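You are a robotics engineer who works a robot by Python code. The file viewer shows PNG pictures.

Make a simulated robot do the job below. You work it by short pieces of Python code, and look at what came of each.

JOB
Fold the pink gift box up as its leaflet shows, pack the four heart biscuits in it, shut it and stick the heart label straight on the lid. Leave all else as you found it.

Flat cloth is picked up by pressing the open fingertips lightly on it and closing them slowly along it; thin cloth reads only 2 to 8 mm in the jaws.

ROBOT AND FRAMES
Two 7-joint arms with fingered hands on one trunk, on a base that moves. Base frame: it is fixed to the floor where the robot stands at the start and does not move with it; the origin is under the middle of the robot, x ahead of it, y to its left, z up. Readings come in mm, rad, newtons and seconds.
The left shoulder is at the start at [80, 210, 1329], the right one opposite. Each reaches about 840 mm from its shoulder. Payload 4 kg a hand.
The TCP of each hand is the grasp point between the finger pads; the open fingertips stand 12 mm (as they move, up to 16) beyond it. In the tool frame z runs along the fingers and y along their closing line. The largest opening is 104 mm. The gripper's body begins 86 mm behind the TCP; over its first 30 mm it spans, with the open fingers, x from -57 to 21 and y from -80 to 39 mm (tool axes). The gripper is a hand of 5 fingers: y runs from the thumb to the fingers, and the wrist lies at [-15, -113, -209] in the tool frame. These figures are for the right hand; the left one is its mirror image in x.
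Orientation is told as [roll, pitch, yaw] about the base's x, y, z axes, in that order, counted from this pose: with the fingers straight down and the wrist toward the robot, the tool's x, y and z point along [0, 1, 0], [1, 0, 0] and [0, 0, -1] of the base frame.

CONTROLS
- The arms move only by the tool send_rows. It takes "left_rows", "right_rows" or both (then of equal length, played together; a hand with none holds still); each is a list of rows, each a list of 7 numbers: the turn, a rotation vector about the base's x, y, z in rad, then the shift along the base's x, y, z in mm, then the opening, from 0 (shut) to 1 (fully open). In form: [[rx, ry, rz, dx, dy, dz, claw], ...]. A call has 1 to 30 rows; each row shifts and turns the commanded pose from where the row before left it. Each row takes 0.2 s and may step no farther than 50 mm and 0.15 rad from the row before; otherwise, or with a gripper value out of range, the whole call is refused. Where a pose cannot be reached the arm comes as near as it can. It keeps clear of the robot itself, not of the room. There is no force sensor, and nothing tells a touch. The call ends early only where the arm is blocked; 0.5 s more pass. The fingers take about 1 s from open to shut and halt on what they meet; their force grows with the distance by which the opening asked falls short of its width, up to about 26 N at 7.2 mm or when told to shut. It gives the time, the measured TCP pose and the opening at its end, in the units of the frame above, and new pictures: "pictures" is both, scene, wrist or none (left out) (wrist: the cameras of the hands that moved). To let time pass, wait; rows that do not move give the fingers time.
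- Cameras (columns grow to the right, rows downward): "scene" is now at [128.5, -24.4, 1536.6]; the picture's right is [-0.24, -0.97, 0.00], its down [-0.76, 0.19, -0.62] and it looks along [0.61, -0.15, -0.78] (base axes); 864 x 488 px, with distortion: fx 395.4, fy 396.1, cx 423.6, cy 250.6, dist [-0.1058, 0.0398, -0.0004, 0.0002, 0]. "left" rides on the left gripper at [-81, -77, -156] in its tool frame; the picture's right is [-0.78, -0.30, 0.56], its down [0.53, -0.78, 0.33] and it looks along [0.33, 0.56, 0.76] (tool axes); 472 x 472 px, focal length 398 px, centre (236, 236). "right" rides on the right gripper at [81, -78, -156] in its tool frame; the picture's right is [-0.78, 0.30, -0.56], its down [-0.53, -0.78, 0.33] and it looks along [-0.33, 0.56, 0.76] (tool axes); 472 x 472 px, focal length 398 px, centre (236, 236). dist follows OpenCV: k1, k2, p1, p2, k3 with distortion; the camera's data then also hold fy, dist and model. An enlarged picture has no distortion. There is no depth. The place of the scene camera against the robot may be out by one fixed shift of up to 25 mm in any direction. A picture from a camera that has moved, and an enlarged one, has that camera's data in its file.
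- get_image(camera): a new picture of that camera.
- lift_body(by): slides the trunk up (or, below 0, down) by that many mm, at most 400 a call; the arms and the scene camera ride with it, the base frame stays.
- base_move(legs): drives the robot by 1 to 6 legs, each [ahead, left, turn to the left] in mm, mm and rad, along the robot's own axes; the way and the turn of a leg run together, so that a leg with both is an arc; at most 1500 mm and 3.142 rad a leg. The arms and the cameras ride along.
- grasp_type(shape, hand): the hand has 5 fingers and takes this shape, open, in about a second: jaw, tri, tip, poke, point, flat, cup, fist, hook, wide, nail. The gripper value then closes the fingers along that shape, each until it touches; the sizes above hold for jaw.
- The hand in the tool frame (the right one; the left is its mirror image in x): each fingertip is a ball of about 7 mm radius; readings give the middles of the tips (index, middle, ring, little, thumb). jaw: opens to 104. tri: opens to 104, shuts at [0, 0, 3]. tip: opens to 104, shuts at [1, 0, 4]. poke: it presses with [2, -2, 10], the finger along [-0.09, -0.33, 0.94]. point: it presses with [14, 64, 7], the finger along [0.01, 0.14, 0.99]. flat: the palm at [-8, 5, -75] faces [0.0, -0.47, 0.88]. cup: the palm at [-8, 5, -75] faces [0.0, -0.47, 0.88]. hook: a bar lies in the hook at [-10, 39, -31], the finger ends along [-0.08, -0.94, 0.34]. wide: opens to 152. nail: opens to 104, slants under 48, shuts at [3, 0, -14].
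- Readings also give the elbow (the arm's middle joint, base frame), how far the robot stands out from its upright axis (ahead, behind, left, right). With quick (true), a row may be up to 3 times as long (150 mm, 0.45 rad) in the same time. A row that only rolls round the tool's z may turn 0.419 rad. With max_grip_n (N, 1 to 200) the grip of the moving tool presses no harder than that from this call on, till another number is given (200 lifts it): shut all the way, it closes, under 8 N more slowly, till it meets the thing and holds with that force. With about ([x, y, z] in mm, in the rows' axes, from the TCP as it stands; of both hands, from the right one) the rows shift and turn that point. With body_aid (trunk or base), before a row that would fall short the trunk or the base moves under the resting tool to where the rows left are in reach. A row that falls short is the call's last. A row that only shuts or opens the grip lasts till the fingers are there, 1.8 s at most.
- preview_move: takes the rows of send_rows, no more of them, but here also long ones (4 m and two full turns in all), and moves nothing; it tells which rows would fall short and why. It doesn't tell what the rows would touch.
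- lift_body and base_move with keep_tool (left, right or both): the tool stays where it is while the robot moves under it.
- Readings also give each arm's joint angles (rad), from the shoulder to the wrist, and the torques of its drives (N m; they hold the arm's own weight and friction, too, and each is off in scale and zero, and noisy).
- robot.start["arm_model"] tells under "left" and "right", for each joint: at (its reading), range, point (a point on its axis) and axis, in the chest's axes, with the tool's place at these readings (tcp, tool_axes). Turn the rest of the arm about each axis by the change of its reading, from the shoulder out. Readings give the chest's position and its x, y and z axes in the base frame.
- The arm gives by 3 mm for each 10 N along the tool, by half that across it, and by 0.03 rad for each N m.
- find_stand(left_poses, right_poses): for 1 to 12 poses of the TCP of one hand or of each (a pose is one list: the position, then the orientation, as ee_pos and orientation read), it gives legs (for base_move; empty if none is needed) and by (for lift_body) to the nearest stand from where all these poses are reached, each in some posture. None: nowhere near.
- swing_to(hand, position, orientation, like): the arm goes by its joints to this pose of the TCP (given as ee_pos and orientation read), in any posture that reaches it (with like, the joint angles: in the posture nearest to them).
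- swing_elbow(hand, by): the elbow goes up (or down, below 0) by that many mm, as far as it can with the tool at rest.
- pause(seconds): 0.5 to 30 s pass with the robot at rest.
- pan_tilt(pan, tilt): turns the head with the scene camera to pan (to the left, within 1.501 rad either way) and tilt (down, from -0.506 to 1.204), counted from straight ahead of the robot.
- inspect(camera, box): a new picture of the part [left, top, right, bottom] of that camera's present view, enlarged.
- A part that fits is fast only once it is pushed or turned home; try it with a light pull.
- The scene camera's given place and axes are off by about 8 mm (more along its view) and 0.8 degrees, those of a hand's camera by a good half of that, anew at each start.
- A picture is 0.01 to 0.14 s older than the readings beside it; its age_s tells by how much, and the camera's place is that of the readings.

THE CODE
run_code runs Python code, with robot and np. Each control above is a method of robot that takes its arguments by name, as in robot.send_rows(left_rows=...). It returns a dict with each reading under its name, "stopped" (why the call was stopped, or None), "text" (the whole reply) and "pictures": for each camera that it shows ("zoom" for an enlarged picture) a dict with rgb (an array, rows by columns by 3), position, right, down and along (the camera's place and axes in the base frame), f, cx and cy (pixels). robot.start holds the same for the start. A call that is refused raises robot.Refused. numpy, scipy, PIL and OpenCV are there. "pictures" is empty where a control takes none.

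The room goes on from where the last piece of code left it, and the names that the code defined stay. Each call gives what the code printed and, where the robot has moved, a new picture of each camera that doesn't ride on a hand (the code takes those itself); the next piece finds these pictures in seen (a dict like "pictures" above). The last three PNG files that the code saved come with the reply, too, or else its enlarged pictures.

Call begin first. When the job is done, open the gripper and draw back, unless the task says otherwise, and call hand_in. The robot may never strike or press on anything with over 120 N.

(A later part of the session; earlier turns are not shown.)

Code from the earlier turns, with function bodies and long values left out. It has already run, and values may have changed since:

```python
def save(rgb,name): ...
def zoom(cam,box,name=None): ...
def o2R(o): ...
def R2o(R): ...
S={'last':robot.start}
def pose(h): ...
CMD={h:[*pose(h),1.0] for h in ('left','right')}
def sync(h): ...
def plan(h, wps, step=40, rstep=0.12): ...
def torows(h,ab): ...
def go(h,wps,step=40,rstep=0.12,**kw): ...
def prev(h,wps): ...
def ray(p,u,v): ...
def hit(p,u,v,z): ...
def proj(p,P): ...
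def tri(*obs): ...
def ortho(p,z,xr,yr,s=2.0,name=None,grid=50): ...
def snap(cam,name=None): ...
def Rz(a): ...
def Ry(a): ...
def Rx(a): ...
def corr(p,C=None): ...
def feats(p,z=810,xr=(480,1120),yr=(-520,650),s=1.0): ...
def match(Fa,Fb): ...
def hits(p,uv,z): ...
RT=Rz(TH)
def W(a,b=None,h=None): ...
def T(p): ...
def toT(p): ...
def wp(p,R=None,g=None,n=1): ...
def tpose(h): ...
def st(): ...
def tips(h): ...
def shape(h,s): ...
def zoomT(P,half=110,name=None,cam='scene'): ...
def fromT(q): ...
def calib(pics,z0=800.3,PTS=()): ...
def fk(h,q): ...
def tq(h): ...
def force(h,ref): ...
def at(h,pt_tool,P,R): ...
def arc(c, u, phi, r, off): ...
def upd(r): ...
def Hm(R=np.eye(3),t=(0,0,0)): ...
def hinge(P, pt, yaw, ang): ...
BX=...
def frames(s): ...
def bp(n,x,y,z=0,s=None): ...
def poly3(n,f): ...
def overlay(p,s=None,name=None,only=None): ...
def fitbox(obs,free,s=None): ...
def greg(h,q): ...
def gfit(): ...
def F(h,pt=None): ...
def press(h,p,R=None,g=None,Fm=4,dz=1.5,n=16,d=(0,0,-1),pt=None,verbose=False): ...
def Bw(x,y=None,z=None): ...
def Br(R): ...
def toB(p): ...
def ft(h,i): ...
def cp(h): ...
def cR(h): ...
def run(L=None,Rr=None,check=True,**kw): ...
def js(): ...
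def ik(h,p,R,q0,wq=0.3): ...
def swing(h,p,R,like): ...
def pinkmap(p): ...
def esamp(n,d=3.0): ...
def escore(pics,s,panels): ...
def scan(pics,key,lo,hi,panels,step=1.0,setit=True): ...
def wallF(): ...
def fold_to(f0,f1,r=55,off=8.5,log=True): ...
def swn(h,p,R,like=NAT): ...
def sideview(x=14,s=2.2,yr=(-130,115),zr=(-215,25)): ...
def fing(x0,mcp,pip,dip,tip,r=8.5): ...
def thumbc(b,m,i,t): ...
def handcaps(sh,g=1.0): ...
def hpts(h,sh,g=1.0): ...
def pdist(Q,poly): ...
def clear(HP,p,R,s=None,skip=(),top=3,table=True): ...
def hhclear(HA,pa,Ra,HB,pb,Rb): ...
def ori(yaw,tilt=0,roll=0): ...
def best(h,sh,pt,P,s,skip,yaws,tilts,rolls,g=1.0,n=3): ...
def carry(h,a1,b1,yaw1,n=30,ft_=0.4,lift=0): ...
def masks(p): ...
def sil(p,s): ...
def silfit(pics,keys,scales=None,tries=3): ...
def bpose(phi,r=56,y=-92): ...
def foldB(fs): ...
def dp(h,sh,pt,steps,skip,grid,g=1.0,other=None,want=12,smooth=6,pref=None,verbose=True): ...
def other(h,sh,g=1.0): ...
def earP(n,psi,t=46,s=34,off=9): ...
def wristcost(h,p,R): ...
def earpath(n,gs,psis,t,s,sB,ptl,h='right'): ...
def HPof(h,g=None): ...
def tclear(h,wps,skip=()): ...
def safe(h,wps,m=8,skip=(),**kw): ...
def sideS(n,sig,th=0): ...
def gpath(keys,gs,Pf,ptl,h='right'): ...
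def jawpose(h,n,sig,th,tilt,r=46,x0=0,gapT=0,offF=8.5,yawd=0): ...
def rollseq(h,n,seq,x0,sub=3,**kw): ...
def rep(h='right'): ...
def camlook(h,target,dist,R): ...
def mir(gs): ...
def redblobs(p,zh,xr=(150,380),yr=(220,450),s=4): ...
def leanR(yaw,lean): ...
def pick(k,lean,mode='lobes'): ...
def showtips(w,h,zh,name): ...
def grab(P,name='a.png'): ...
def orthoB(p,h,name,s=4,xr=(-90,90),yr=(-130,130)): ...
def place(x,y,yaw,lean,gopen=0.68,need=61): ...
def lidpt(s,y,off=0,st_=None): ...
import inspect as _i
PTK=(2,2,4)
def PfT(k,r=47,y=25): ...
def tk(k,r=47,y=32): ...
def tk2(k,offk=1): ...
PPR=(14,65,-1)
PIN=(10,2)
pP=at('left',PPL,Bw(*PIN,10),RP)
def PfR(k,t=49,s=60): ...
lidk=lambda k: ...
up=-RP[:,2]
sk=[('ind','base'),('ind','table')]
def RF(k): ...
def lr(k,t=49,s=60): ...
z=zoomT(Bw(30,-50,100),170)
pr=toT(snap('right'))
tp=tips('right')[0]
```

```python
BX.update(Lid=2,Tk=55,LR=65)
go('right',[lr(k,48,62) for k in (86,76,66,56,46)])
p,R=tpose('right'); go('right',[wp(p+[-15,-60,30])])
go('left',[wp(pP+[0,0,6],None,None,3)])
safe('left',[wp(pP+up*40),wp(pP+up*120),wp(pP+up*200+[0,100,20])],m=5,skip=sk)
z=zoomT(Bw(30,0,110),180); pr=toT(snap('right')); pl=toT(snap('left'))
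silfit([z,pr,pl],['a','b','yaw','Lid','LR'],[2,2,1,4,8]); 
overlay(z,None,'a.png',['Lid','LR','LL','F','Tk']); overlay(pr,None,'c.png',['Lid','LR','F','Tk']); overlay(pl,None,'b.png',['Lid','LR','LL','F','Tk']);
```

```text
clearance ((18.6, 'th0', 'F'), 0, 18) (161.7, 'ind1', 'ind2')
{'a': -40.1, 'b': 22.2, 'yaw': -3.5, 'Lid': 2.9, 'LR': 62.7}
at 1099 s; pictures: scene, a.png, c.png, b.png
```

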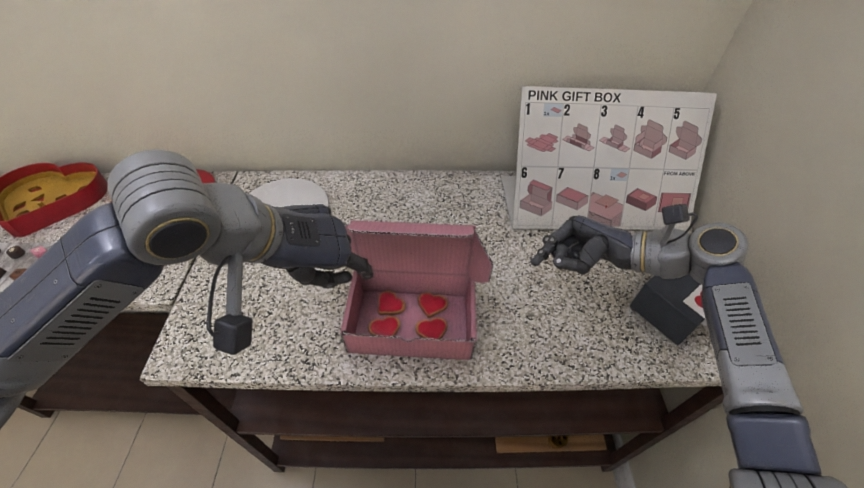

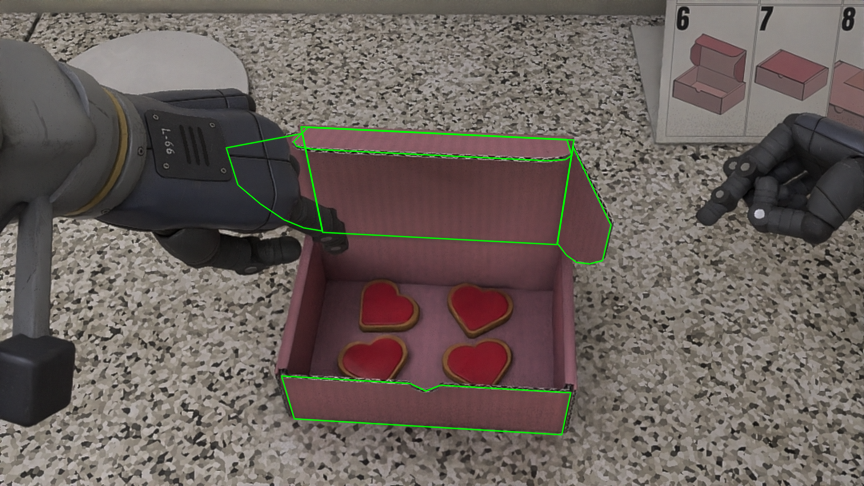

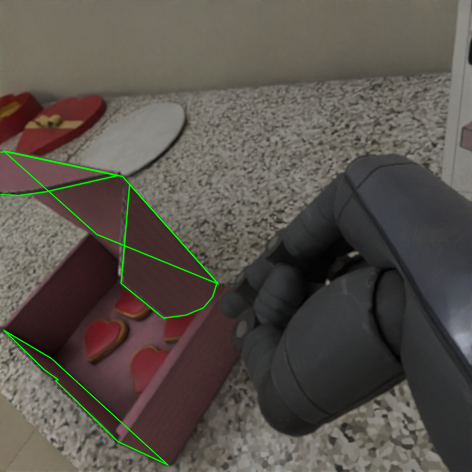

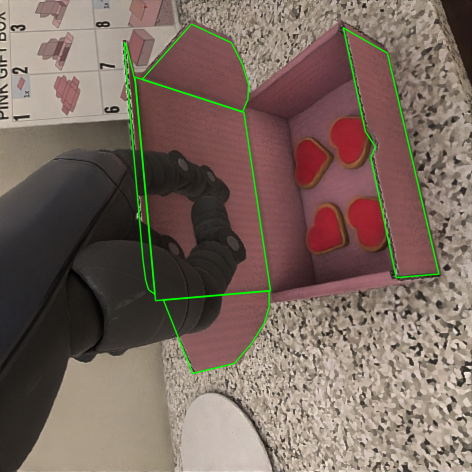

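```python
gPr=dp('right','point',PPR,[(Bw(*PIN,10),dict(BX,Lid=14)),],[('ind','base'),('ind','table')],[np.arange(0,1.51,0.15),np.arange(-0.3,0.61,0.1),np.arange(-0.6,0.31,0.1)],want=18,pref=np.array([0.9,0.1,-0.2]))[0]
RPr=ori(*gPr); pPr=at('right',PPR,Bw(*PIN,10),RPr); upr=-RPr[:,2]
PTKL=(-2,2,4)
def PfL(k,t=49,s=60): return bp('LL',t,-s,-8.5,dict(BX,LL=k,Lid=1))
def LF(k): return ori(-np.interp(k,[30,90],[0.3,0.1]),0,-np.interp(k,[20,70],[1.15,0.95]))
def ll(k,t=49,s=60): return wp(at('left',PTKL,PfL(k,t,s),LF(k)),LF(k))
p0=at('left',PTKL,PfL(-16),LF(0))
p,R=tpose('left')
safe('left',[wp(p+[20,90,30],ori(-0.6,0,-0.3)),wp(p0+[-10,80,90],LF(0))],m=8)
shape('left','poke')
p,R=tpose('right')
safe('right',[wp(p+[-60,-20,90],ori(0.5,0,0.4))],m=8)
shape('right','point')
safe('right',[wp(pPr+upr*200+[0,-60,20],RPr),wp(pPr+upr*120),wp(pPr+upr*40),wp(pPr+[0,0,12])],m=8,skip=sk)
rep('right'); js(); print(np.round([toB(t) for t in tips('right')],1))
z=zoomT(Bw(0,0,60),150,'a.png');
```

```text
0 [1.05, 0.1, -0.3] ([(17.7, 'palm3', 'LR'), (18.2, 'palm3', 'Lid')], 99, 0)
clearance ((38.9, 'ind2', 'Tk'), 3, 19) (258.8, 'ind2', 'ind2')
clearance ((67.8, 'ind2', 'LR'), 0, 8) (410.2, 'ind2', 'ind2')
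clearance ((-1.9, 'palm3', 'Tk'), 17, 26) (209.3, 'ind0', 'ind2')
Traceback (most recent call last):
  File "code144", line 14, in <module>
    safe('right',[wp(pPr+upr*200+[0,-60,20],RPr),wp(pPr+upr*120),wp(pPr+upr*40),wp(pPr+[0,0,12])],m=8,skip=sk)
    ~~~~^^^^^^^^^^^^^^^^^^^^^^^^^^^^^^^^^^^^^^^^^^^^^^^^^^^^^^^^^^^^^^^^^^^^^^^^^^^^^^^^^^^^^^^^^^^^^^^^^^^^^^
  File "code77", line 12, in safe
    if w[0][0]<m or wh[0]<10: raise RuntimeError('too close')
                              ^^^^^^^^^^^^^^^^^^^^^^^^^^^^^^^
RuntimeError: too close
at 1108 s; pictures: scene
```

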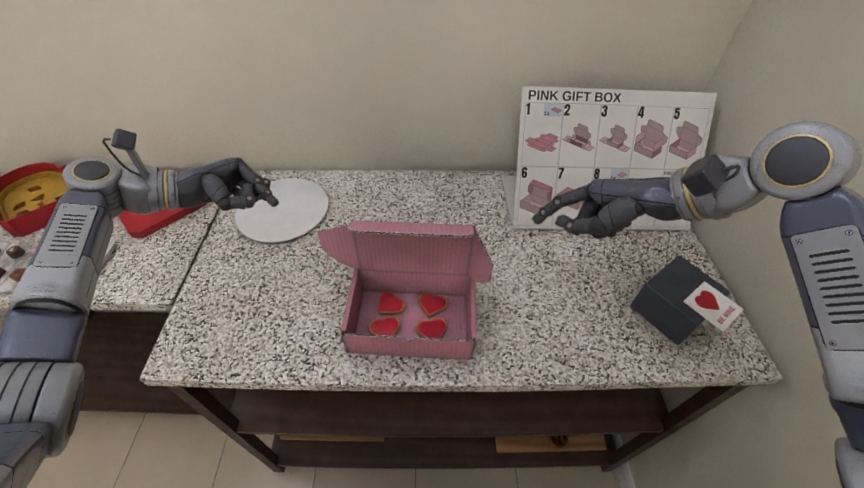

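```python
wl=[wp(pPr+upr*200+[-40,-60,0],RPr),wp(pPr+upr*120+[-35,0,0]),wp(pPr+upr*70+[-22,0,0]),wp(pPr+upr*35+[-5,0,0]),wp(pPr+[0,0,12])]
safe('right',wl,m=8,skip=sk)
rep('right'); js(); print(np.round([toB(t) for t in tips('right')],1))
z=zoomT(Bw(0,0,60),150,'a.png');
```

```text
clearance ((21.4, 'th1', 'F'), 22, 26) (228.3, 'ind0', 'ind2')
[  8.2   3.   20.4 -14.7 -56.4  88.5 -14.3 -19.7  47.3] [-0.6 -0.3  0.8] 0.2
left [0.689, 1.012, -0.677, 0.756, 1.787, -1.454, -0.155] elbow [-303.7  404.6  257.3]
right [0.656, 0.911, -1.616, 1.567, 0.686, -0.955, -0.148] elbow [-307.2 -344.4  248.5]
chest [-558.6   25.1  430.1] out [674.0, 270.0, 493.0, 443.0]
[[  8.2   3.   20.4]
 [-14.7 -56.4  88.5]
 [ -2.8 -64.7  98.5]
 [  5.3 -67.3 107.3]
 [-14.3 -19.7  47.3]]
at 1112 s; pictures: scene, a.png
```

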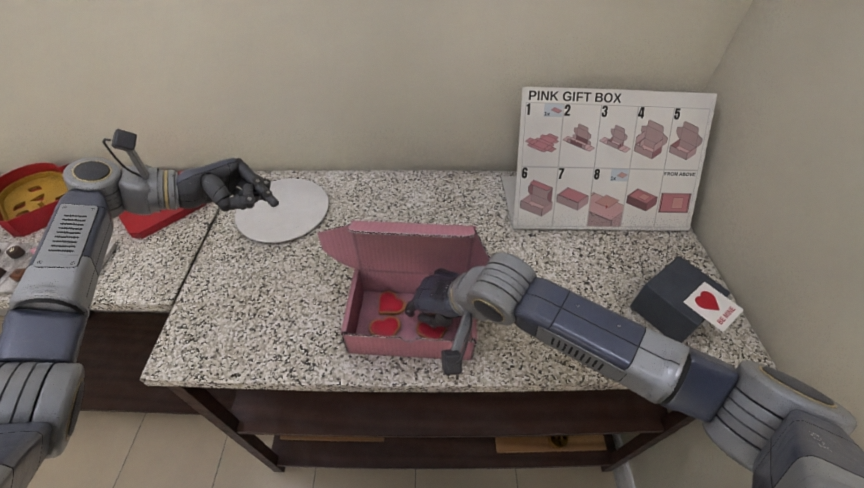

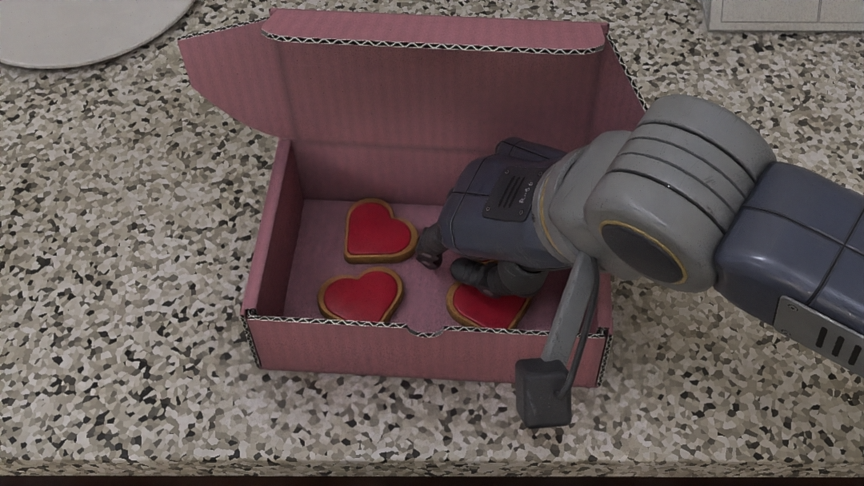

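```python
pPrd=press('right',pPr+[0,-2,1],Fm=12,dz=2,n=10,pt=0,verbose=True)
print(np.round([toB(t) for t in tips('right')],1))
p0=at('left',PTKL,PfL(-16),LF(0))
safe('left',[wp(p0+[0,45,20],LF(0)),wp(p0)],m=5)
rep('left')
go('left',[ll(k) for k in range(-8,57,8)])
rep('left'); rep('right')
z=zoomT(Bw(30,40,100),170); pl=toT(snap('left'))
BX['LL']=50; BX['Lid']=8
silfit([z,pl],['Lid','LL'],[4,8]); overlay(z,None,'a.png',['Lid','LL','F','Tk']); overlay(pl,None,'c.png',['Lid','LL','F','Tk']);
```

```text
cmd [-50.2 -41.   18.7] at [-51.1 -38.2  21.4] F [-0.2 -0.3  1.5]
  cmd [-50.2 -41.   16.7] at [-51.9 -37.6  19.6] F [-1.4 -0.8  5.3]
  cmd [-50.2 -41.   14.7] at [-50.5 -36.8  19.5] F [-2.3 -1.8  8. ]
  cmd [-50.2 -41.   12.7] at [-51.1 -36.5  19.2] F [-3.1 -2.3 10.6]
  cmd [-50.2 -41.   10.7] at [-50.7 -37.1  16.9] F [-3.3 -3.9 14.1]
press right cmd [-50.2 -41.   10.7] at [-50.7 -37.1  16.9] F [-3.3 -3.9 14.1] f0 [-0.9 -0.6  1.1]
[[  8.4   0.4   8.7]
 [-15.4 -58.7  74.2]
 [ -3.6 -67.3  84.1]
 [  4.3 -70.   92.9]
 [-14.5 -20.9  33.9]]
clearance ((9.9, 'th1', 'LL'), 9, 10) (169.9, 'ind2', 'ind0')
[ 84.  140.9 131.   92.1 190.  141.4  90.  178.5 153.6] [-0.6  0.7  1. ] 0.0
[ 29.8 131.3 128.7  31.3 179.6 147.   30.1 166.4 157.4] [ 0.8  2.6 -0.1] 0.0
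[  9.3   1.2   9.  -15.1 -59.9  75.1 -14.2 -22.1  34.9] [-1.9 -1.3 13.7] 96.3
{'Lid': 6.3, 'LL': 49.3}
at 1121 s; pictures: scene, a.png, c.png
```

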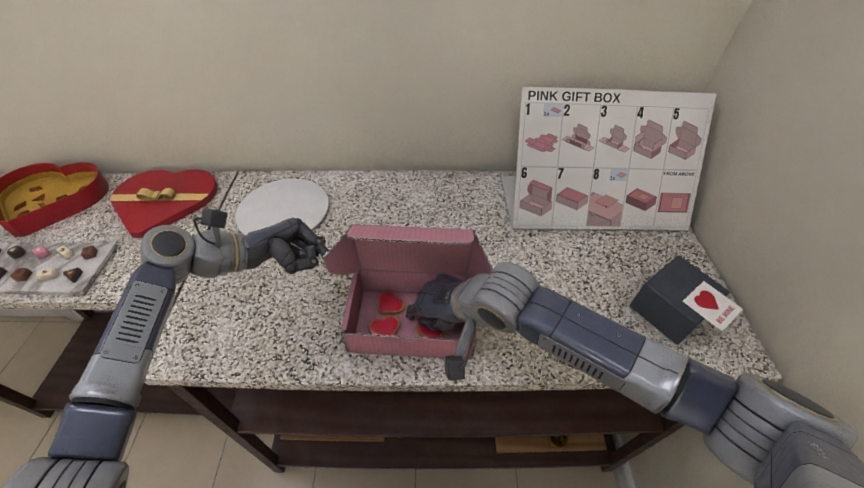

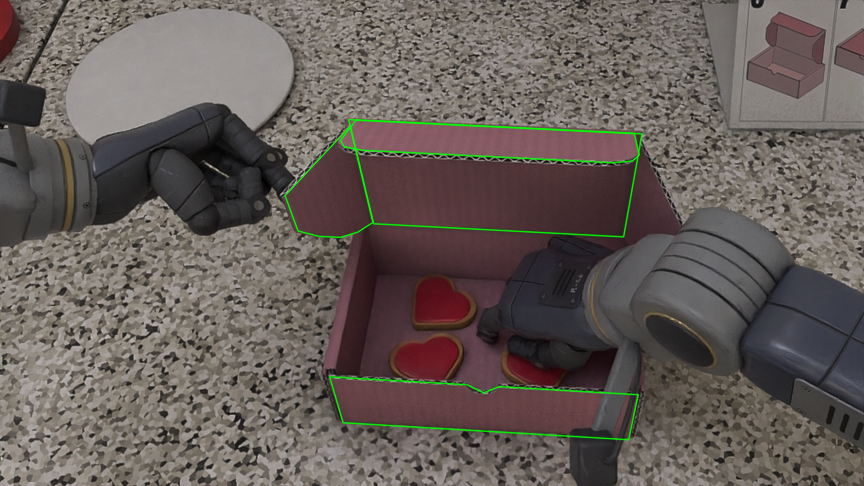

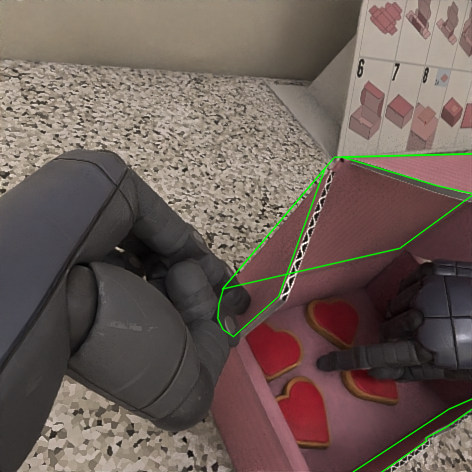

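```python
go('left',[ll(k,48,62) for k in (64,72,80,88,96)])
rep('left')
z=zoomT(Bw(30,40,100),170,'b.png')
BX.update(Lid=4,LL=63)
go('left',[ll(k,48,62) for k in (86,76,66,56,46)])
p,R=tpose('left'); go('left',[wp(p+[-15,60,30])])
go('right',[wp(pPr+[0,0,6],None,None,3)])
safe('right',[wp(pPr+upr*35+[-5,0,0]),wp(pPr+upr*70+[-22,0,0]),wp(pPr+upr*120+[-35,0,0]),wp(pPr+upr*200+[-40,-110,0])],m=5,skip=sk)
z=zoomT(Bw(30,0,110),180); pr=toT(snap('right')); pl=toT(snap('left'))
silfit([z,pr,pl],['a','b','yaw','Lid','LR','LL'],[2,2,1,4,8,8]); 
overlay(z,None,'a.png',['Lid','LR','LL','F','Tk']); overlay(pr,None,'c.png',['Lid','LR','LL','F','Tk']);
```

```text
[ 13.8 103.  132.5  13.6 149.8 151.5  13.1 136.  160.4] [0.3 3.  1.1] 0.0
clearance ((21.0, 'th0', 'F'), 0, 19) (169.2, 'ind1', 'ind2')
{'a': -39.4, 'b': 21.4, 'yaw': -2.6, 'Lid': 2.4, 'LR': 67.2, 'LL': 60.4}
at 1128 s; pictures: scene, b.png, a.png, c.png
```

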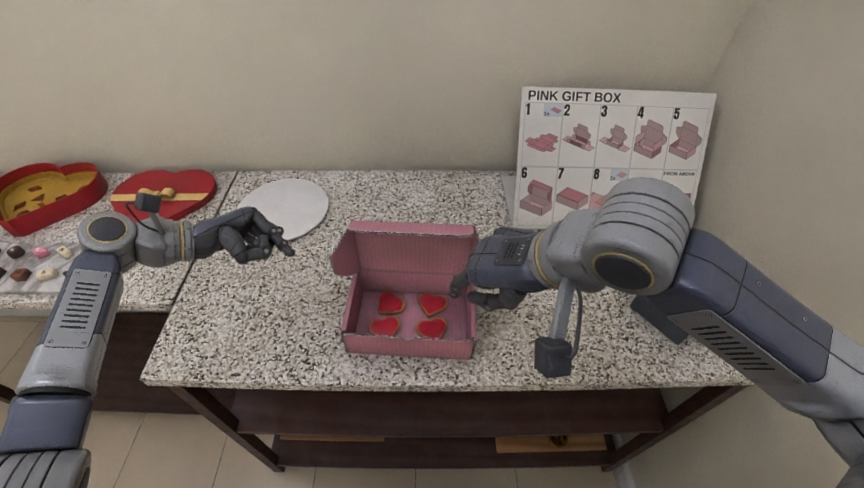

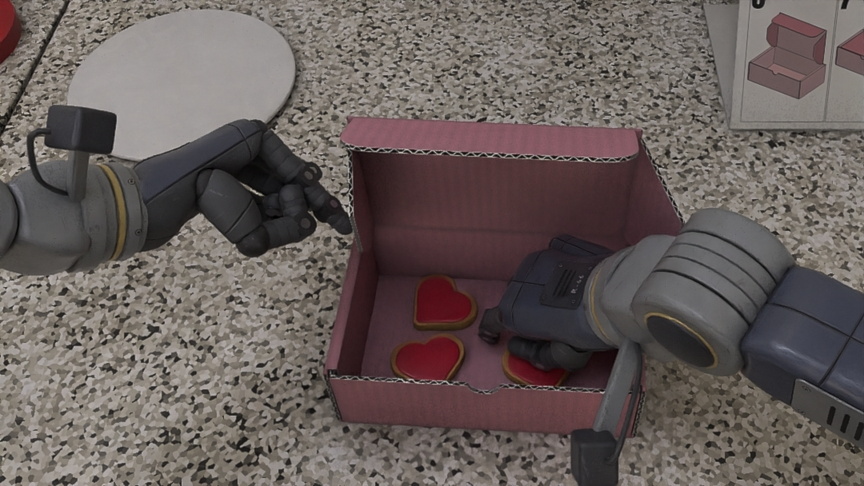

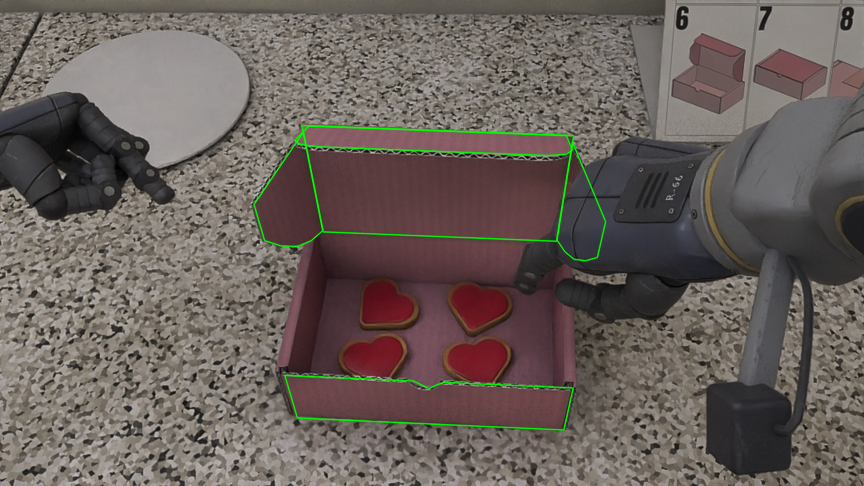

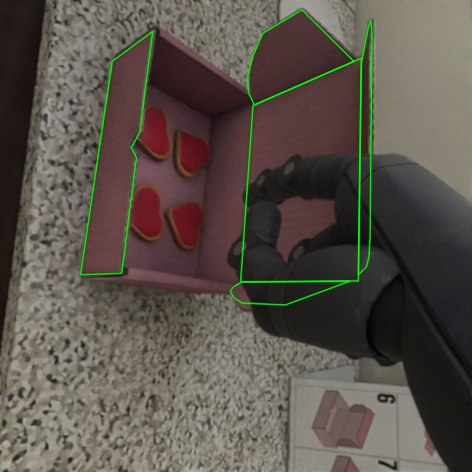

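```python
BX.update(LR=63,LL=61,yaw=-3.0,b=22.0)
def flp(sg,phi,s,t,y):
    f=np.radians(phi); return Bw(67-s*np.sin(f)-t*np.cos(f), sg*y, 69.4+s*np.cos(f)-t*np.sin(f))
RQ={'left':ori(-0.2,0,-1.1),'right':ori(0.1,0,1.1)}; PT={'left':PTKL,'right':PTK}; SG={'left':1,'right':-1}
def fw(h,phi,s,t,y): return wp(at(h,PT[h],flp(SG[h],phi,s,t,y),RQ[h]),RQ[h])
for h in ('left','right'):
    for phi,s,t in ((2,100,23),(25,88,26),(50,78,30)):
        stt=dict(BX,Lid=phi,LL=92,LR=92)
        print(h,phi,clear(hpts(h,'poke'),at(h,PT[h],flp(SG[h],phi,s,t,104),RQ[h]),RQ[h],stt,[('ind2','LL'),('ind2','LR')]))
p,R=tpose('right')
safe('right',[wp(p+[30,-110,10],ori(0.5,0,0.5))],m=8)
shape('right','poke')
safe('right',[fw('right',2,100,23,200),fw('right',2,100,23,130)],m=5)
safe('left',[fw('left',2,100,23,170),fw('left',2,100,23,130)],m=5)
rep('left'); rep('right'); js()
z=zoomT(Bw(30,0,110),180); pr=toT(snap('right')); pl=toT(snap('left'))
overlay(z,None,'a.png',['Lid','LR','LL','F','Tk']); overlay(pr,None,'c.png',['Lid','LR','LL','F','Tk']); overlay(pl,None,'b.png',['Lid','LR','LL','F','Tk']);
```

```text
left 2 [(11.9, 'ind1', 'LL'), (13.7, 'ind2', 'Lid'), (25.3, 'ind1', 'Tk')]
left 25 [(12.0, 'ind1', 'LL'), (14.8, 'ind1', 'Lid'), (37.1, 'ind1', 'Tk')]
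left 50 [(12.1, 'ind1', 'LL'), (16.7, 'ind1', 'Lid'), (17.8, 'ind2', 'SL2')]
right 2 [(11.9, 'ind1', 'LR'), (13.7, 'ind2', 'Lid'), (25.2, 'ind1', 'Tk')]
right 25 [(11.9, 'ind1', 'LR'), (14.8, 'ind1', 'Lid'), (37.1, 'ind1', 'Tk')]
right 50 [(12.0, 'ind1', 'LR'), (16.7, 'ind1', 'Lid'), (17.8, 'ind2', 'SR2')]
clearance ((52.3, 'ind1', 'Tk'), 3, 10) (270.7, 'ind2', 'ind2')
clearance ((11.1, 'ind2', 'LR'), 12, 13) (309.1, 'ind2', 'ind2')
clearance ((9.9, 'ind2', 'LL'), 5, 6) (241.5, 'ind2', 'ind2')
[ 40.  130.7 171.6  42.  180.8 184.3  41.3 168.2 195.5] [-0.2  0.6  0.3] 0.0
[  39.  -127.1  168.6   42.9 -176.5  181.7   41.3 -164.4  191.4] [-0.2 -0.3 -0.1] 0.0
left [0.77, 0.695, -0.81, 1.223, 1.581, -1.183, 0.049] elbow [-363.3  371.5  189.8]
right [0.977, 0.665, -1.037, 1.382, 1.592, -1.04, 0.138] elbow [-394.7 -338.6  186.5]
chest [-558.8   24.   429.7] out [628.0, 270.0, 409.0, 429.0]
at 1136 s; pictures: scene, a.png, c.png, b.png
```

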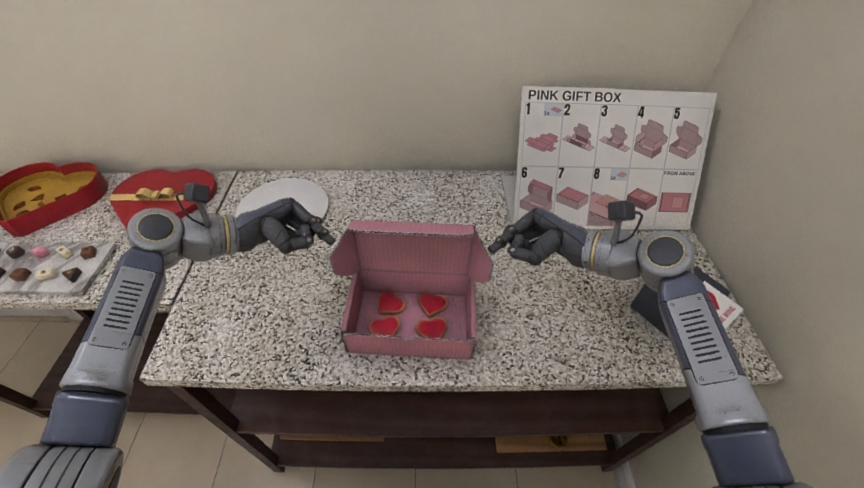

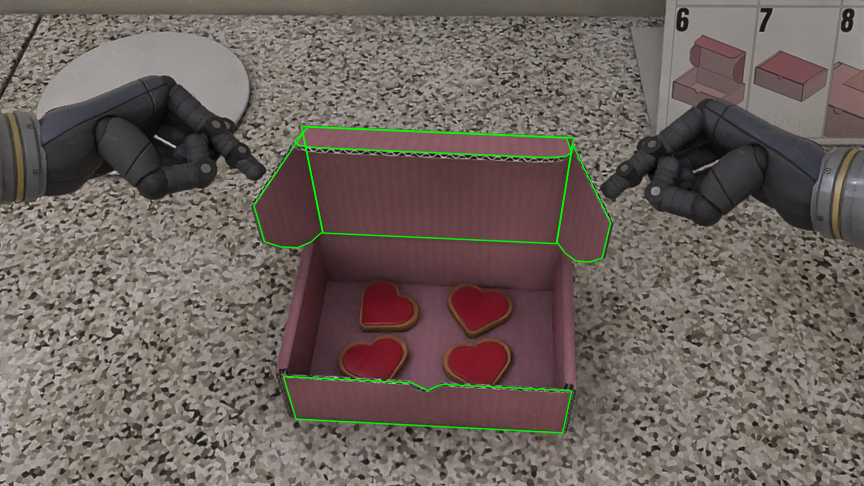

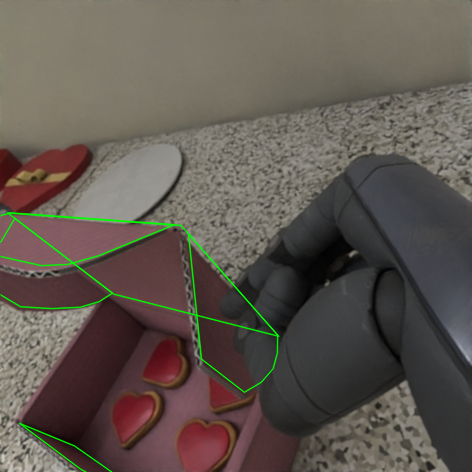

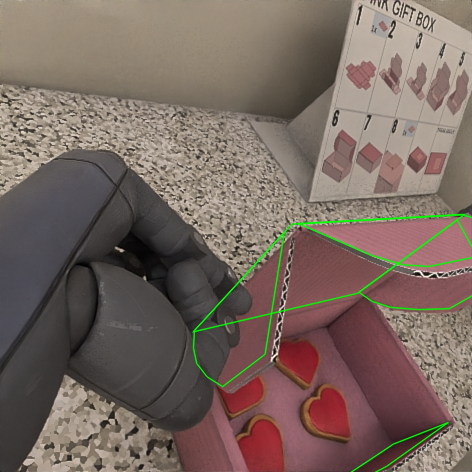

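```python
print(ft('left',0),ft('right',0))
PT={h:ft(h,0) for h in ('left','right')}
def both(ks,step=20):
    L=plan('left',[fw('left',*k) for k in ks],step); Rr=plan('right',[fw('right',*k) for k in ks],step)
    assert len(L)==len(Rr),(len(L),len(Rr))
    return run(L,Rr)
both([(2,100,23,122),(2,100,23,116),(2,99,24,111),(2,98,24,106),(2,97,24,102)])
rep('left'); rep('right')
BX.update(LL=90,LR=90)
z=zoomT(Bw(30,0,110),130); pr=toT(snap('right')); pl=toT(snap('left'))
overlay(z,None,'a.png',['Lid','LR','LL','F','Tk']); save(z['rgb'],'b.png')
```

```text
[-2.4  1.1  3.1] [2.3 0.1 3. ]
[ 38.1 102.7 170.1  42.7 151.8 181.2  42.  139.2 192.4] [-1.1  4.4  2.2] 0.0
[  36.8 -101.7  169.    42.8 -150.4  181.7   41.2 -138.2  191.3] [-0.6 -4.5  1. ] 0.0
at 1137 s; pictures: scene, a.png, b.png
```

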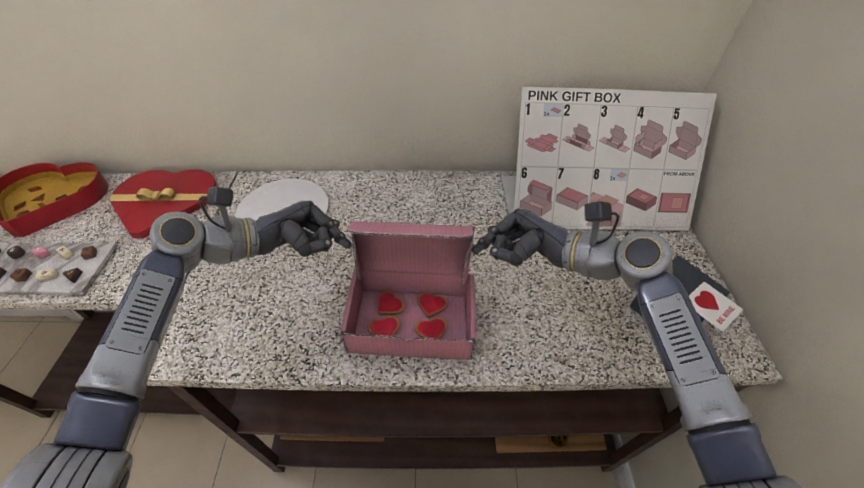

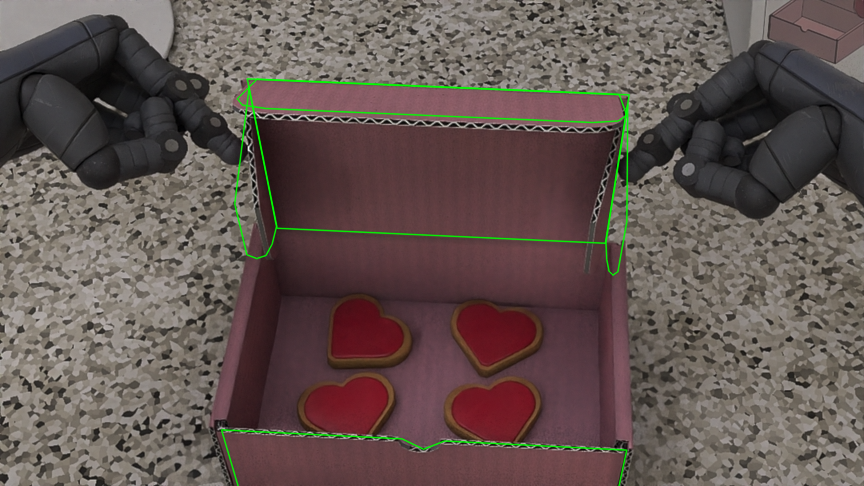

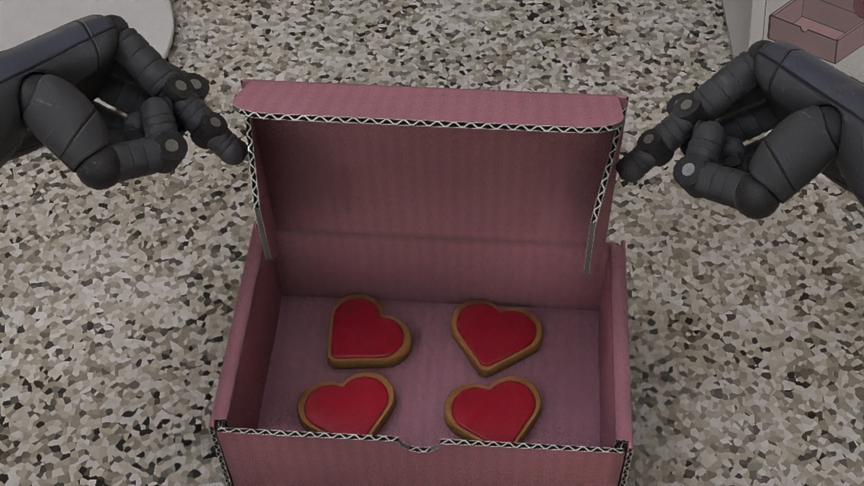

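```python
DY={'left':0.0,'right':1.2}
def fw(h,phi,s,t,y): return wp(at(h,PT[h],flp(SG[h],phi,s,t,y+DY[h]),RQ[h]),RQ[h])
both([(3,93,24,102),(6,90,25,102),(10,88,25,102),(14,86,26,102),(18,85,26,102),(22,84,27,102),(26,83,27,102)])
rep('left'); rep('right')
z=zoomT(Bw(10,0,100),130); pr=toT(snap('right')); pl=toT(snap('left'))
BX.update(Lid=24,LL=95,LR=97)
silfit([z,pr,pl],['a','b','yaw','Lid'],[2,2,1,4])
overlay(z,None,'a.png',['Lid','LR','LL','F','Tk']); save(pr['rgb'],'b.png'); save(pl['rgb'],'c.png')
```

```text
[  8.7 100.9 133.5   9.4 151.2 146.8   8.7 138.6 158. ] [-0.   1.4  0.1] 0.0
[   4.  -100.8  132.9   11.1 -149.   145.2    9.5 -136.8  154.9] [ 0.4 -0.8 -0.3] 0.0
{'a': -40.6, 'b': 22.8, 'yaw': -2.8, 'Lid': 2.7}
at 1139 s; pictures: scene, a.png, b.png, c.png
```

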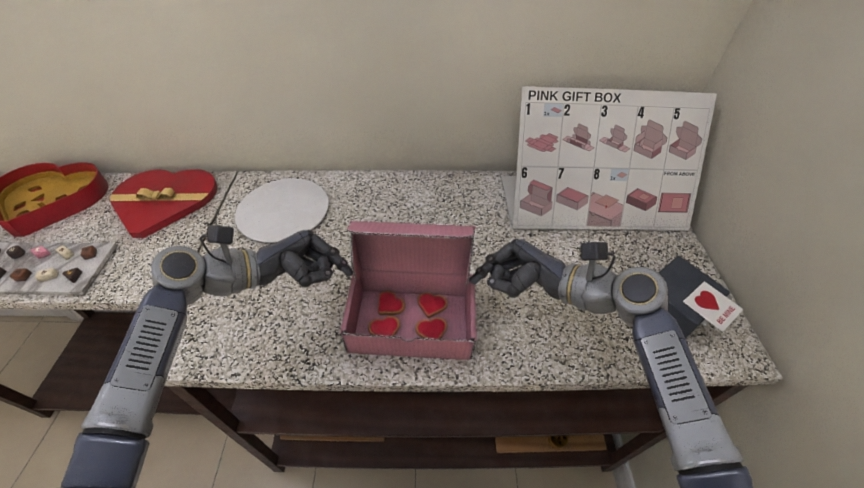

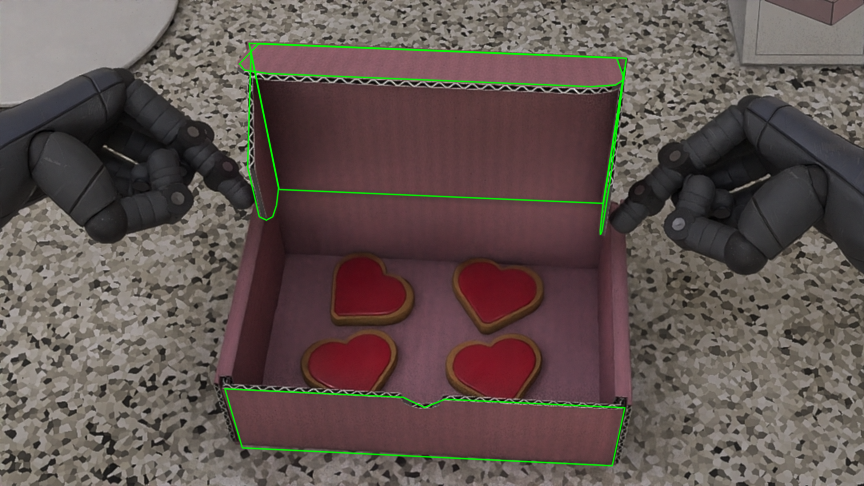

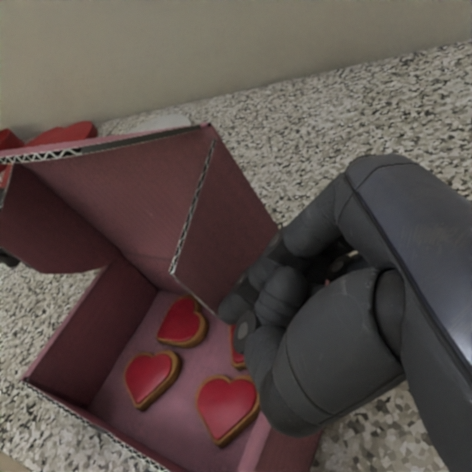

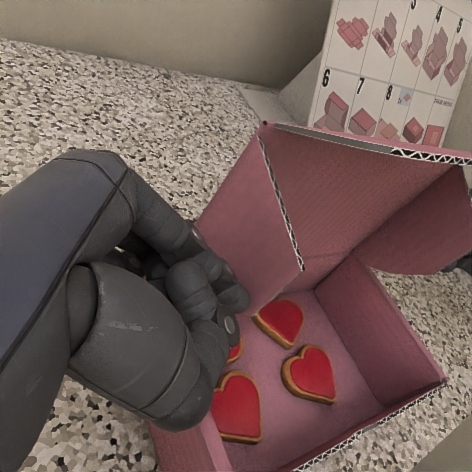

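```python
both([(2,66,45,106),(2,68,42,116),(2,70,40,130),(2,80,40,150)],step=40)
z=zoomT(Bw(10,0,100),150); pr=toT(snap('right')); pl=toT(snap('left'))
BX.update(Lid=2.5,LL=65,LR=68)
silfit([z,pr,pl],['a','b','yaw','Lid','LL','LR'],[2,2,1,3,6,6])
overlay(z,None,'a.png',['Lid','LR','LL','F','Tk'])
def lidf(phi):
    f=np.radians(phi); O=Bw(67,0,69.4); Rb=Rz(np.radians(BX['yaw']))
    return O, Rb@np.array([[-np.sin(f),0,np.cos(f)],[-np.cos(f),0,-np.sin(f)],[0,1,0]]).T   # columns: s,t,y
def twotip(I,Th,zdes,ti,tt):
    # rotation/position so that tool points ti,tt go to I,Th
    def fr(a,zz):
        a=a/np.linalg.norm(a); zz=zz-a*(a@zz); zz/=np.linalg.norm(zz); return np.c_[np.cross(a,zz),a,zz]
    R=fr(I-Th,np.array(zdes,float))@fr(ti-tt,np.array([0,0,1.])).T
    return (I+Th)/2-R@((ti+tt)/2),R
ti=np.array([-6,32.3,3.]); tt=np.array([0,-32.3,3.])
for zt in (0,-0.3,-0.5):
  for phi in (2,25,48):
    O,M=lidf(phi); p,R=twotip(O+M@[141.6,10,72],O+M@[90,35,102],M@[-0.5,zt,-0.86],ti,tt)
    q,e,el=ik('left',p,R,S['last']['left_joint angles'])
    print(zt,phi,clear(hpts('left','jaw',0.49),p,R,dict(BX,Lid=phi,LL=95,Tk=68),[('ind2','Tk'),('th2','LL')],4),q.round(2),round(e,1),el)
print([j['range'] for j in robot.start['arm_model']['left']['joints']] if 'joints' in robot.start['arm_model']['left'] else robot.start['arm_model']['left'])
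```

```text
{'a': -40.4, 'b': 22.6, 'yaw': -3.0, 'Lid': -0.1, 'LL': 71.9, 'LR': 73.7}
0 2 [(-0.5, 'mid2', 'Lid'), (-0.5, 'mid2', 'Tk'), (17.5, 'mid2', 'LL'), (78.1, 'th2', 'SL2')] [-0.3 -0.3  0.5  0.   1.6 -0.9 -3. ] 139.6 [128.1 204.2 875.3]
0 25 [(-0.6, 'mid2', 'Lid'), (-0.6, 'mid2', 'Tk'), (17.4, 'mid2', 'LL'), (56.1, 'th2', 'SL2')] [-0.3 -0.3  0.3  0.1  1.6 -0.9 -3. ] 159.2 [129.9 208.4 875.1]
0 48 [(-0.6, 'mid2', 'Lid'), (-0.6, 'mid2', 'Tk'), (17.4, 'mid2', 'LL'), (23.6, 'th2', 'SL2')] [-0.3 -0.3 -0.2  0.2  1.6 -0.7 -3. ] 186.1 [122.9 211.3 877.8]
-0.3 2 [(1.1, 'mid2', 'Lid'), (1.1, 'mid2', 'Tk'), (15.1, 'ring2', 'LL'), (78.1, 'th2', 'SL2')] [-0.3 -0.3  0.7  0.   1.6 -0.9 -3. ] 139.9 [124.2 199.9 876.3]
-0.3 25 [(1.1, 'mid2', 'Lid'), (1.1, 'mid2', 'Tk'), (15.0, 'ring2', 'LL'), (56.1, 'th2', 'SL2')] [-0.3 -0.3  0.4  0.1  1.6 -0.9 -3. ] 167.4 [116.7 205.5 879.5]
-0.3 48 [(1.0, 'mid2', 'Lid'), (1.0, 'mid2', 'Tk'), (14.9, 'ring2', 'LL'), (23.1, 'th2', 'SL')] [-0.3 -0.3 -0.   0.2  1.6 -0.8 -3. ] 200.1 [111.5 211.2 882.1]
-0.5 2 [(2.1, 'mid2', 'Lid'), (2.1, 'mid2', 'Tk'), (14.6, 'ring2', 'LL'), (78.1, 'th2', 'SL2')] [-0.3 -0.3  0.7  0.   1.6 -0.9 -3. ] 141.7 [121.9 197.6 877. ]
-0.5 25 [(2.0, 'mid2', 'Lid'), (2.0, 'mid2', 'Tk'), (14.5, 'ring2', 'LL'), (56.1, 'th2', 'SL2')] [-0.3 -0.3  0.5  0.1  1.6 -0.9 -3. ] 173.2 [109.2 202.1 882.1]
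-0.5 48 [(1.9, 'mid2', 'Lid'), (1.9, 'mid2', 'Tk'), (13.1, 'wrist1', 'table'), (14.5, 'ring2', 'LL')] [-0.2 -0.3  0.1  0.3  1.6 -0.8 -3. ] 209.0 [104.5 209.4 884.7]
{'at': [-0.26162, 0.77981, -0.12898, 1.47027, -0.13648, -1.63834, 0.33022], 'range': [[-1.8675, 1.8675], [-1.15192, 2.16421], [-2.56563, 2.56563], [0.03491, 2.56563], [-2.86234, 2.86234], [-2.00713, 2.00713], [-3.00197, 3.00197]], 'point': [[77.0, 210.7, 70.2], [77.1, 210.7, 0.2], [138.4, 194.3, -63.7], [268.4, 162.2, -226.7], [324.5, 134.2, -151.2], [469.6, 68.3, -23.9], [511.9, 68.3, -79.7]], 'axis': [[-0.0021, 0.0005, 1.0], [-0.2586, -0.966, 0.0], [-0.6808, 0.1822, 0.7095], [-0.3447, -0.9343, -0.0907], [-0.7114, 0.323, -0.6241], [-0.2581, -0.9461, -0.1954], [-0.6042, 0.0002, 0.7969]], 'slides': [False, False, False, False, False, False, False], 'tcp': [583.7, 53.2, -232.8], 'tool_axes': [[-0.0003, 1.0, -0.0005], [1.0, 0.0003, 0.0029], [0.0029, -0.0005, -1.0]]}
at 1140 s; pictures: scene, a.png
```

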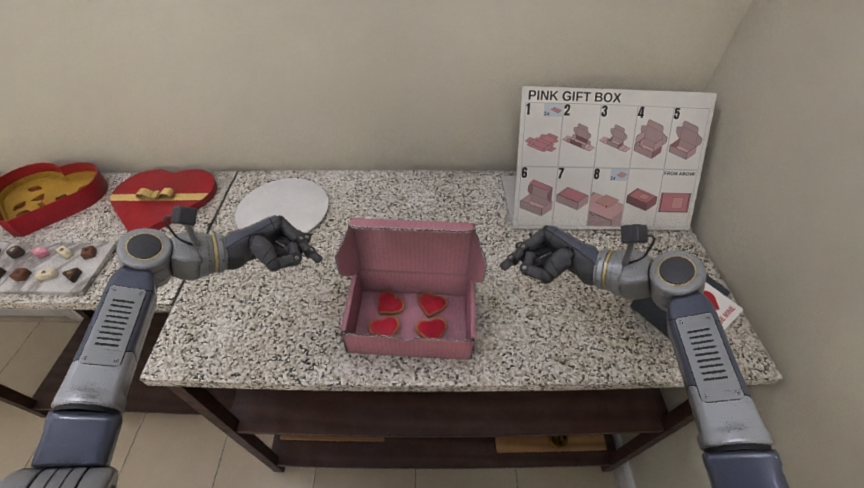

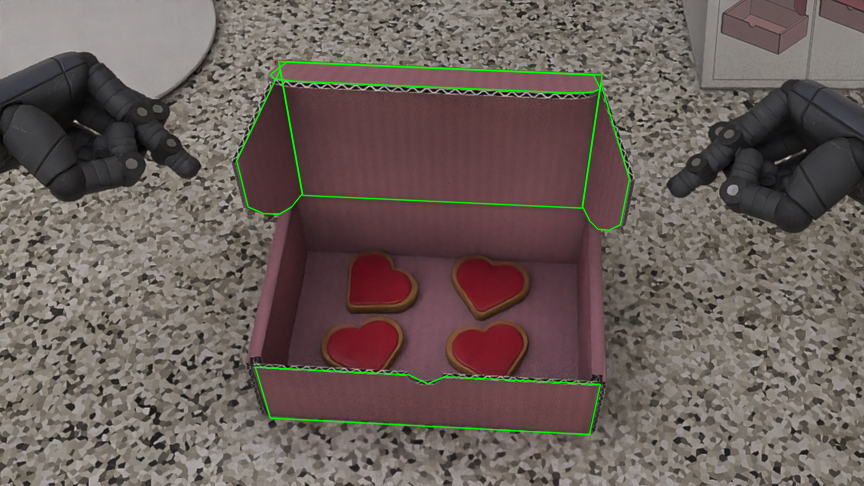

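```python
O,M=lidf(2); p,R=twotip(O+M@[141.6,10,72],O+M@[90,35,102],M@[-0.5,0,-0.86],ti,tt); print(p,R.round(2),np.linalg.det(R))
```

```text
[  7.4 110.5 184.7] [[ 0.9  0.4 -0. ]
 [ 0.2 -0.5 -0.9]
 [-0.4  0.8 -0.5]] 0.9999999999999998
at 1140 s; pictures: none, as the robot has not moved
```

```python
r=S['last']; print(r['chest position'],r['chest axes'],r['left_joint angles'],r['left_elbow'])
pp,RR=tpose('left'); print(pp); print(ik('left',pp,RR,r['left_joint angles']))
print(fk('left',r['left_joint angles'])[2]); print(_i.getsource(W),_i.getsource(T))
print(ik('left',p,R,r['left_joint angles']))
```

```text
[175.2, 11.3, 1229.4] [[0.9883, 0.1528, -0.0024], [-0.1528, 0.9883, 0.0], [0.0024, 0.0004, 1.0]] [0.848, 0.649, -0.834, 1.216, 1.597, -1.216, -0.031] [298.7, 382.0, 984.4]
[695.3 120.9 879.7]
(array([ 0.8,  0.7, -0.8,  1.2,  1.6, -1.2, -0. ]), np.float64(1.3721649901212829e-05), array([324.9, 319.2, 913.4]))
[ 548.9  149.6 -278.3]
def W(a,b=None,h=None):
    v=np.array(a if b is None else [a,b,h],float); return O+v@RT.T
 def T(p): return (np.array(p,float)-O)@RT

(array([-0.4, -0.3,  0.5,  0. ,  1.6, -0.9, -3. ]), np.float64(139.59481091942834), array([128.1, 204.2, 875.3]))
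at 1140 s; pictures: none, as the robot has not moved
```

```python
BXs=dict(BX); BX.update(a=-40.6,b=22.8,yaw=-2.8)
Os=[CMD[h][0]-at(h,PT[h],flp(SG[h],2,80,40,150+DY[h]),RQ[h])@RT.T for h in ('left','right')]
BX.update(BXs); np.set_printoptions(precision=3); print(Os); np.set_printoptions(precision=1)
O=Os[0].copy(); O_KEEP=O.copy()
st(); js()
def grip2(phi,ds=0,dy=0,zt=-0.3):
    o_,m_=lidf(phi); return twotip(o_+m_@[141.6+ds,10,72+dy],o_+m_@[90+ds,35,102+dy],m_@[-0.5,zt,-0.86],ti,tt)
for zt in (0,-0.3,-0.5):
  for phi in (2,25,48):
    p,R=grip2(phi,zt=zt)
    q,e,el=ik('left',p,R,S['last']['left_joint angles'])
    print(zt,phi,q.round(2).tolist(),round(e,1),el)
```

```text
[array([731.825,  71.056, 800.   ]), array([731.825,  71.056, 800.   ])]
left T [ -9.9 174.9 149.1] ori [-1.1, 0.003, -0.194] gap 0.0 poke | err [-0.5 -0.5  1.9] rot err 0.007
right T [ -22.7 -131.3  145.6] ori [1.096, -0.004, 0.099] gap 0.0 poke | err [ 0.8  1.8 -1.7] rot err 0.006
t 1140.5 stopped None
left [0.848, 0.649, -0.834, 1.216, 1.597, -1.216, -0.031] elbow [-381.8  372.2  184.4]
right [1.052, 0.606, -1.04, 1.37, 1.597, -1.091, 0.045] elbow [-416.  -331.3  178.4]
chest [-559.3   24.1  429.4] out [612.0, 270.0, 418.0, 421.0]
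0 2 [0.48, 0.73, -0.56, 0.85, 2.01, -1.42, -1.26] 0.0 [-321.1  332.   195.3]
0 25 [0.57, 0.57, -0.57, 0.98, 2.04, -1.51, -1.68] 0.0 [-364.4  323.6  167.6]
0 48 [0.6, 0.48, -0.56, 0.94, 2.06, -1.66, -2.18] 0.0 [-386.9  313.5  155.4]
-0.3 2 [0.62, 0.56, -0.64, 1.19, 1.89, -1.16, -1.26] 0.0 [-372.2  329.7  166.4]
-0.3 25 [0.69, 0.37, -0.61, 1.23, 2.01, -1.31, -1.79] 0.0 [-419.   303.   143.5]
-0.3 48 [0.67, 0.31, -0.57, 1.05, 2.13, -1.55, -2.36] 0.0 [-431.6  289.8  138.2]
-0.5 2 [0.69, 0.46, -0.69, 1.36, 1.79, -1.01, -1.28] 0.0 [-400.3  320.9  153.3]
-0.5 25 [0.75, 0.25, -0.64, 1.34, 2.0, -1.2, -1.9] 0.0 [-448.9  283.6  134.6]
-0.5 48 [0.7, 0.22, -0.58, 1.09, 2.19, -1.5, -2.5] 0.0 [-453.8  274.3  132.7]
at 1140 s; pictures: none, as the robot has not moved
```

```python
p,R=tpose('left'); go('left',[wp(p+[0,70,40])])
shape('left','jaw')
p,R=grip2(0,ds=16,dy=70,zt=0)
safe('left',[wp(p,R,0.49)],m=8,max_grip_n=24)
p,R=grip2(0,ds=16,dy=28,zt=0)
safe('left',[wp(p,R,0.49,3)],m=4)
print(np.array(S['last']['left_fingertips'])); print(np.round([toB(t) for t in tips('left')],1)); js()
z=zoomT(Bw(30,40,140),130); pl=toT(snap('left'))
overlay(z,None,'a.png',['Lid','LR','LL','F','Tk']); overlay(pl,None,'c.png',['Lid','LR','LL','F','Tk']);
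```

```text
clearance ((44.5, 'mid2', 'Lid'), 10, 11) (286.2, 'ind2', 'ind2')
clearance ((11.3, 'th2', 'LL'), 2, 3) (246.3, 'ind2', 'ind2')
[[ -6.6  31.4   4.8]
 [ 10.7  32.6   3.3]
 [ 27.   32.4  -0.6]
 [ 42.2  35.1 -12.3]
 [  0.2 -33.2   2.2]]
[[ 57.1  97.  228.5]
 [ 72.9 101.8 223. ]
 [ 87.2 109.  218.1]
 [101.9 121.5 219.7]
 [ 32.6 129.3 177.7]]
left [0.529, 0.789, -0.569, 0.843, 2.028, -1.457, -1.18] elbow [-315.8  348.   206.7]
right [1.052, 0.607, -1.04, 1.372, 1.597, -1.093, 0.051] elbow [-416.7 -337.2  177.4]
chest [-558.4   24.3  428.6] out [648.0, 270.0, 392.0, 421.0]
at 1146 s; pictures: scene, a.png, c.png
```

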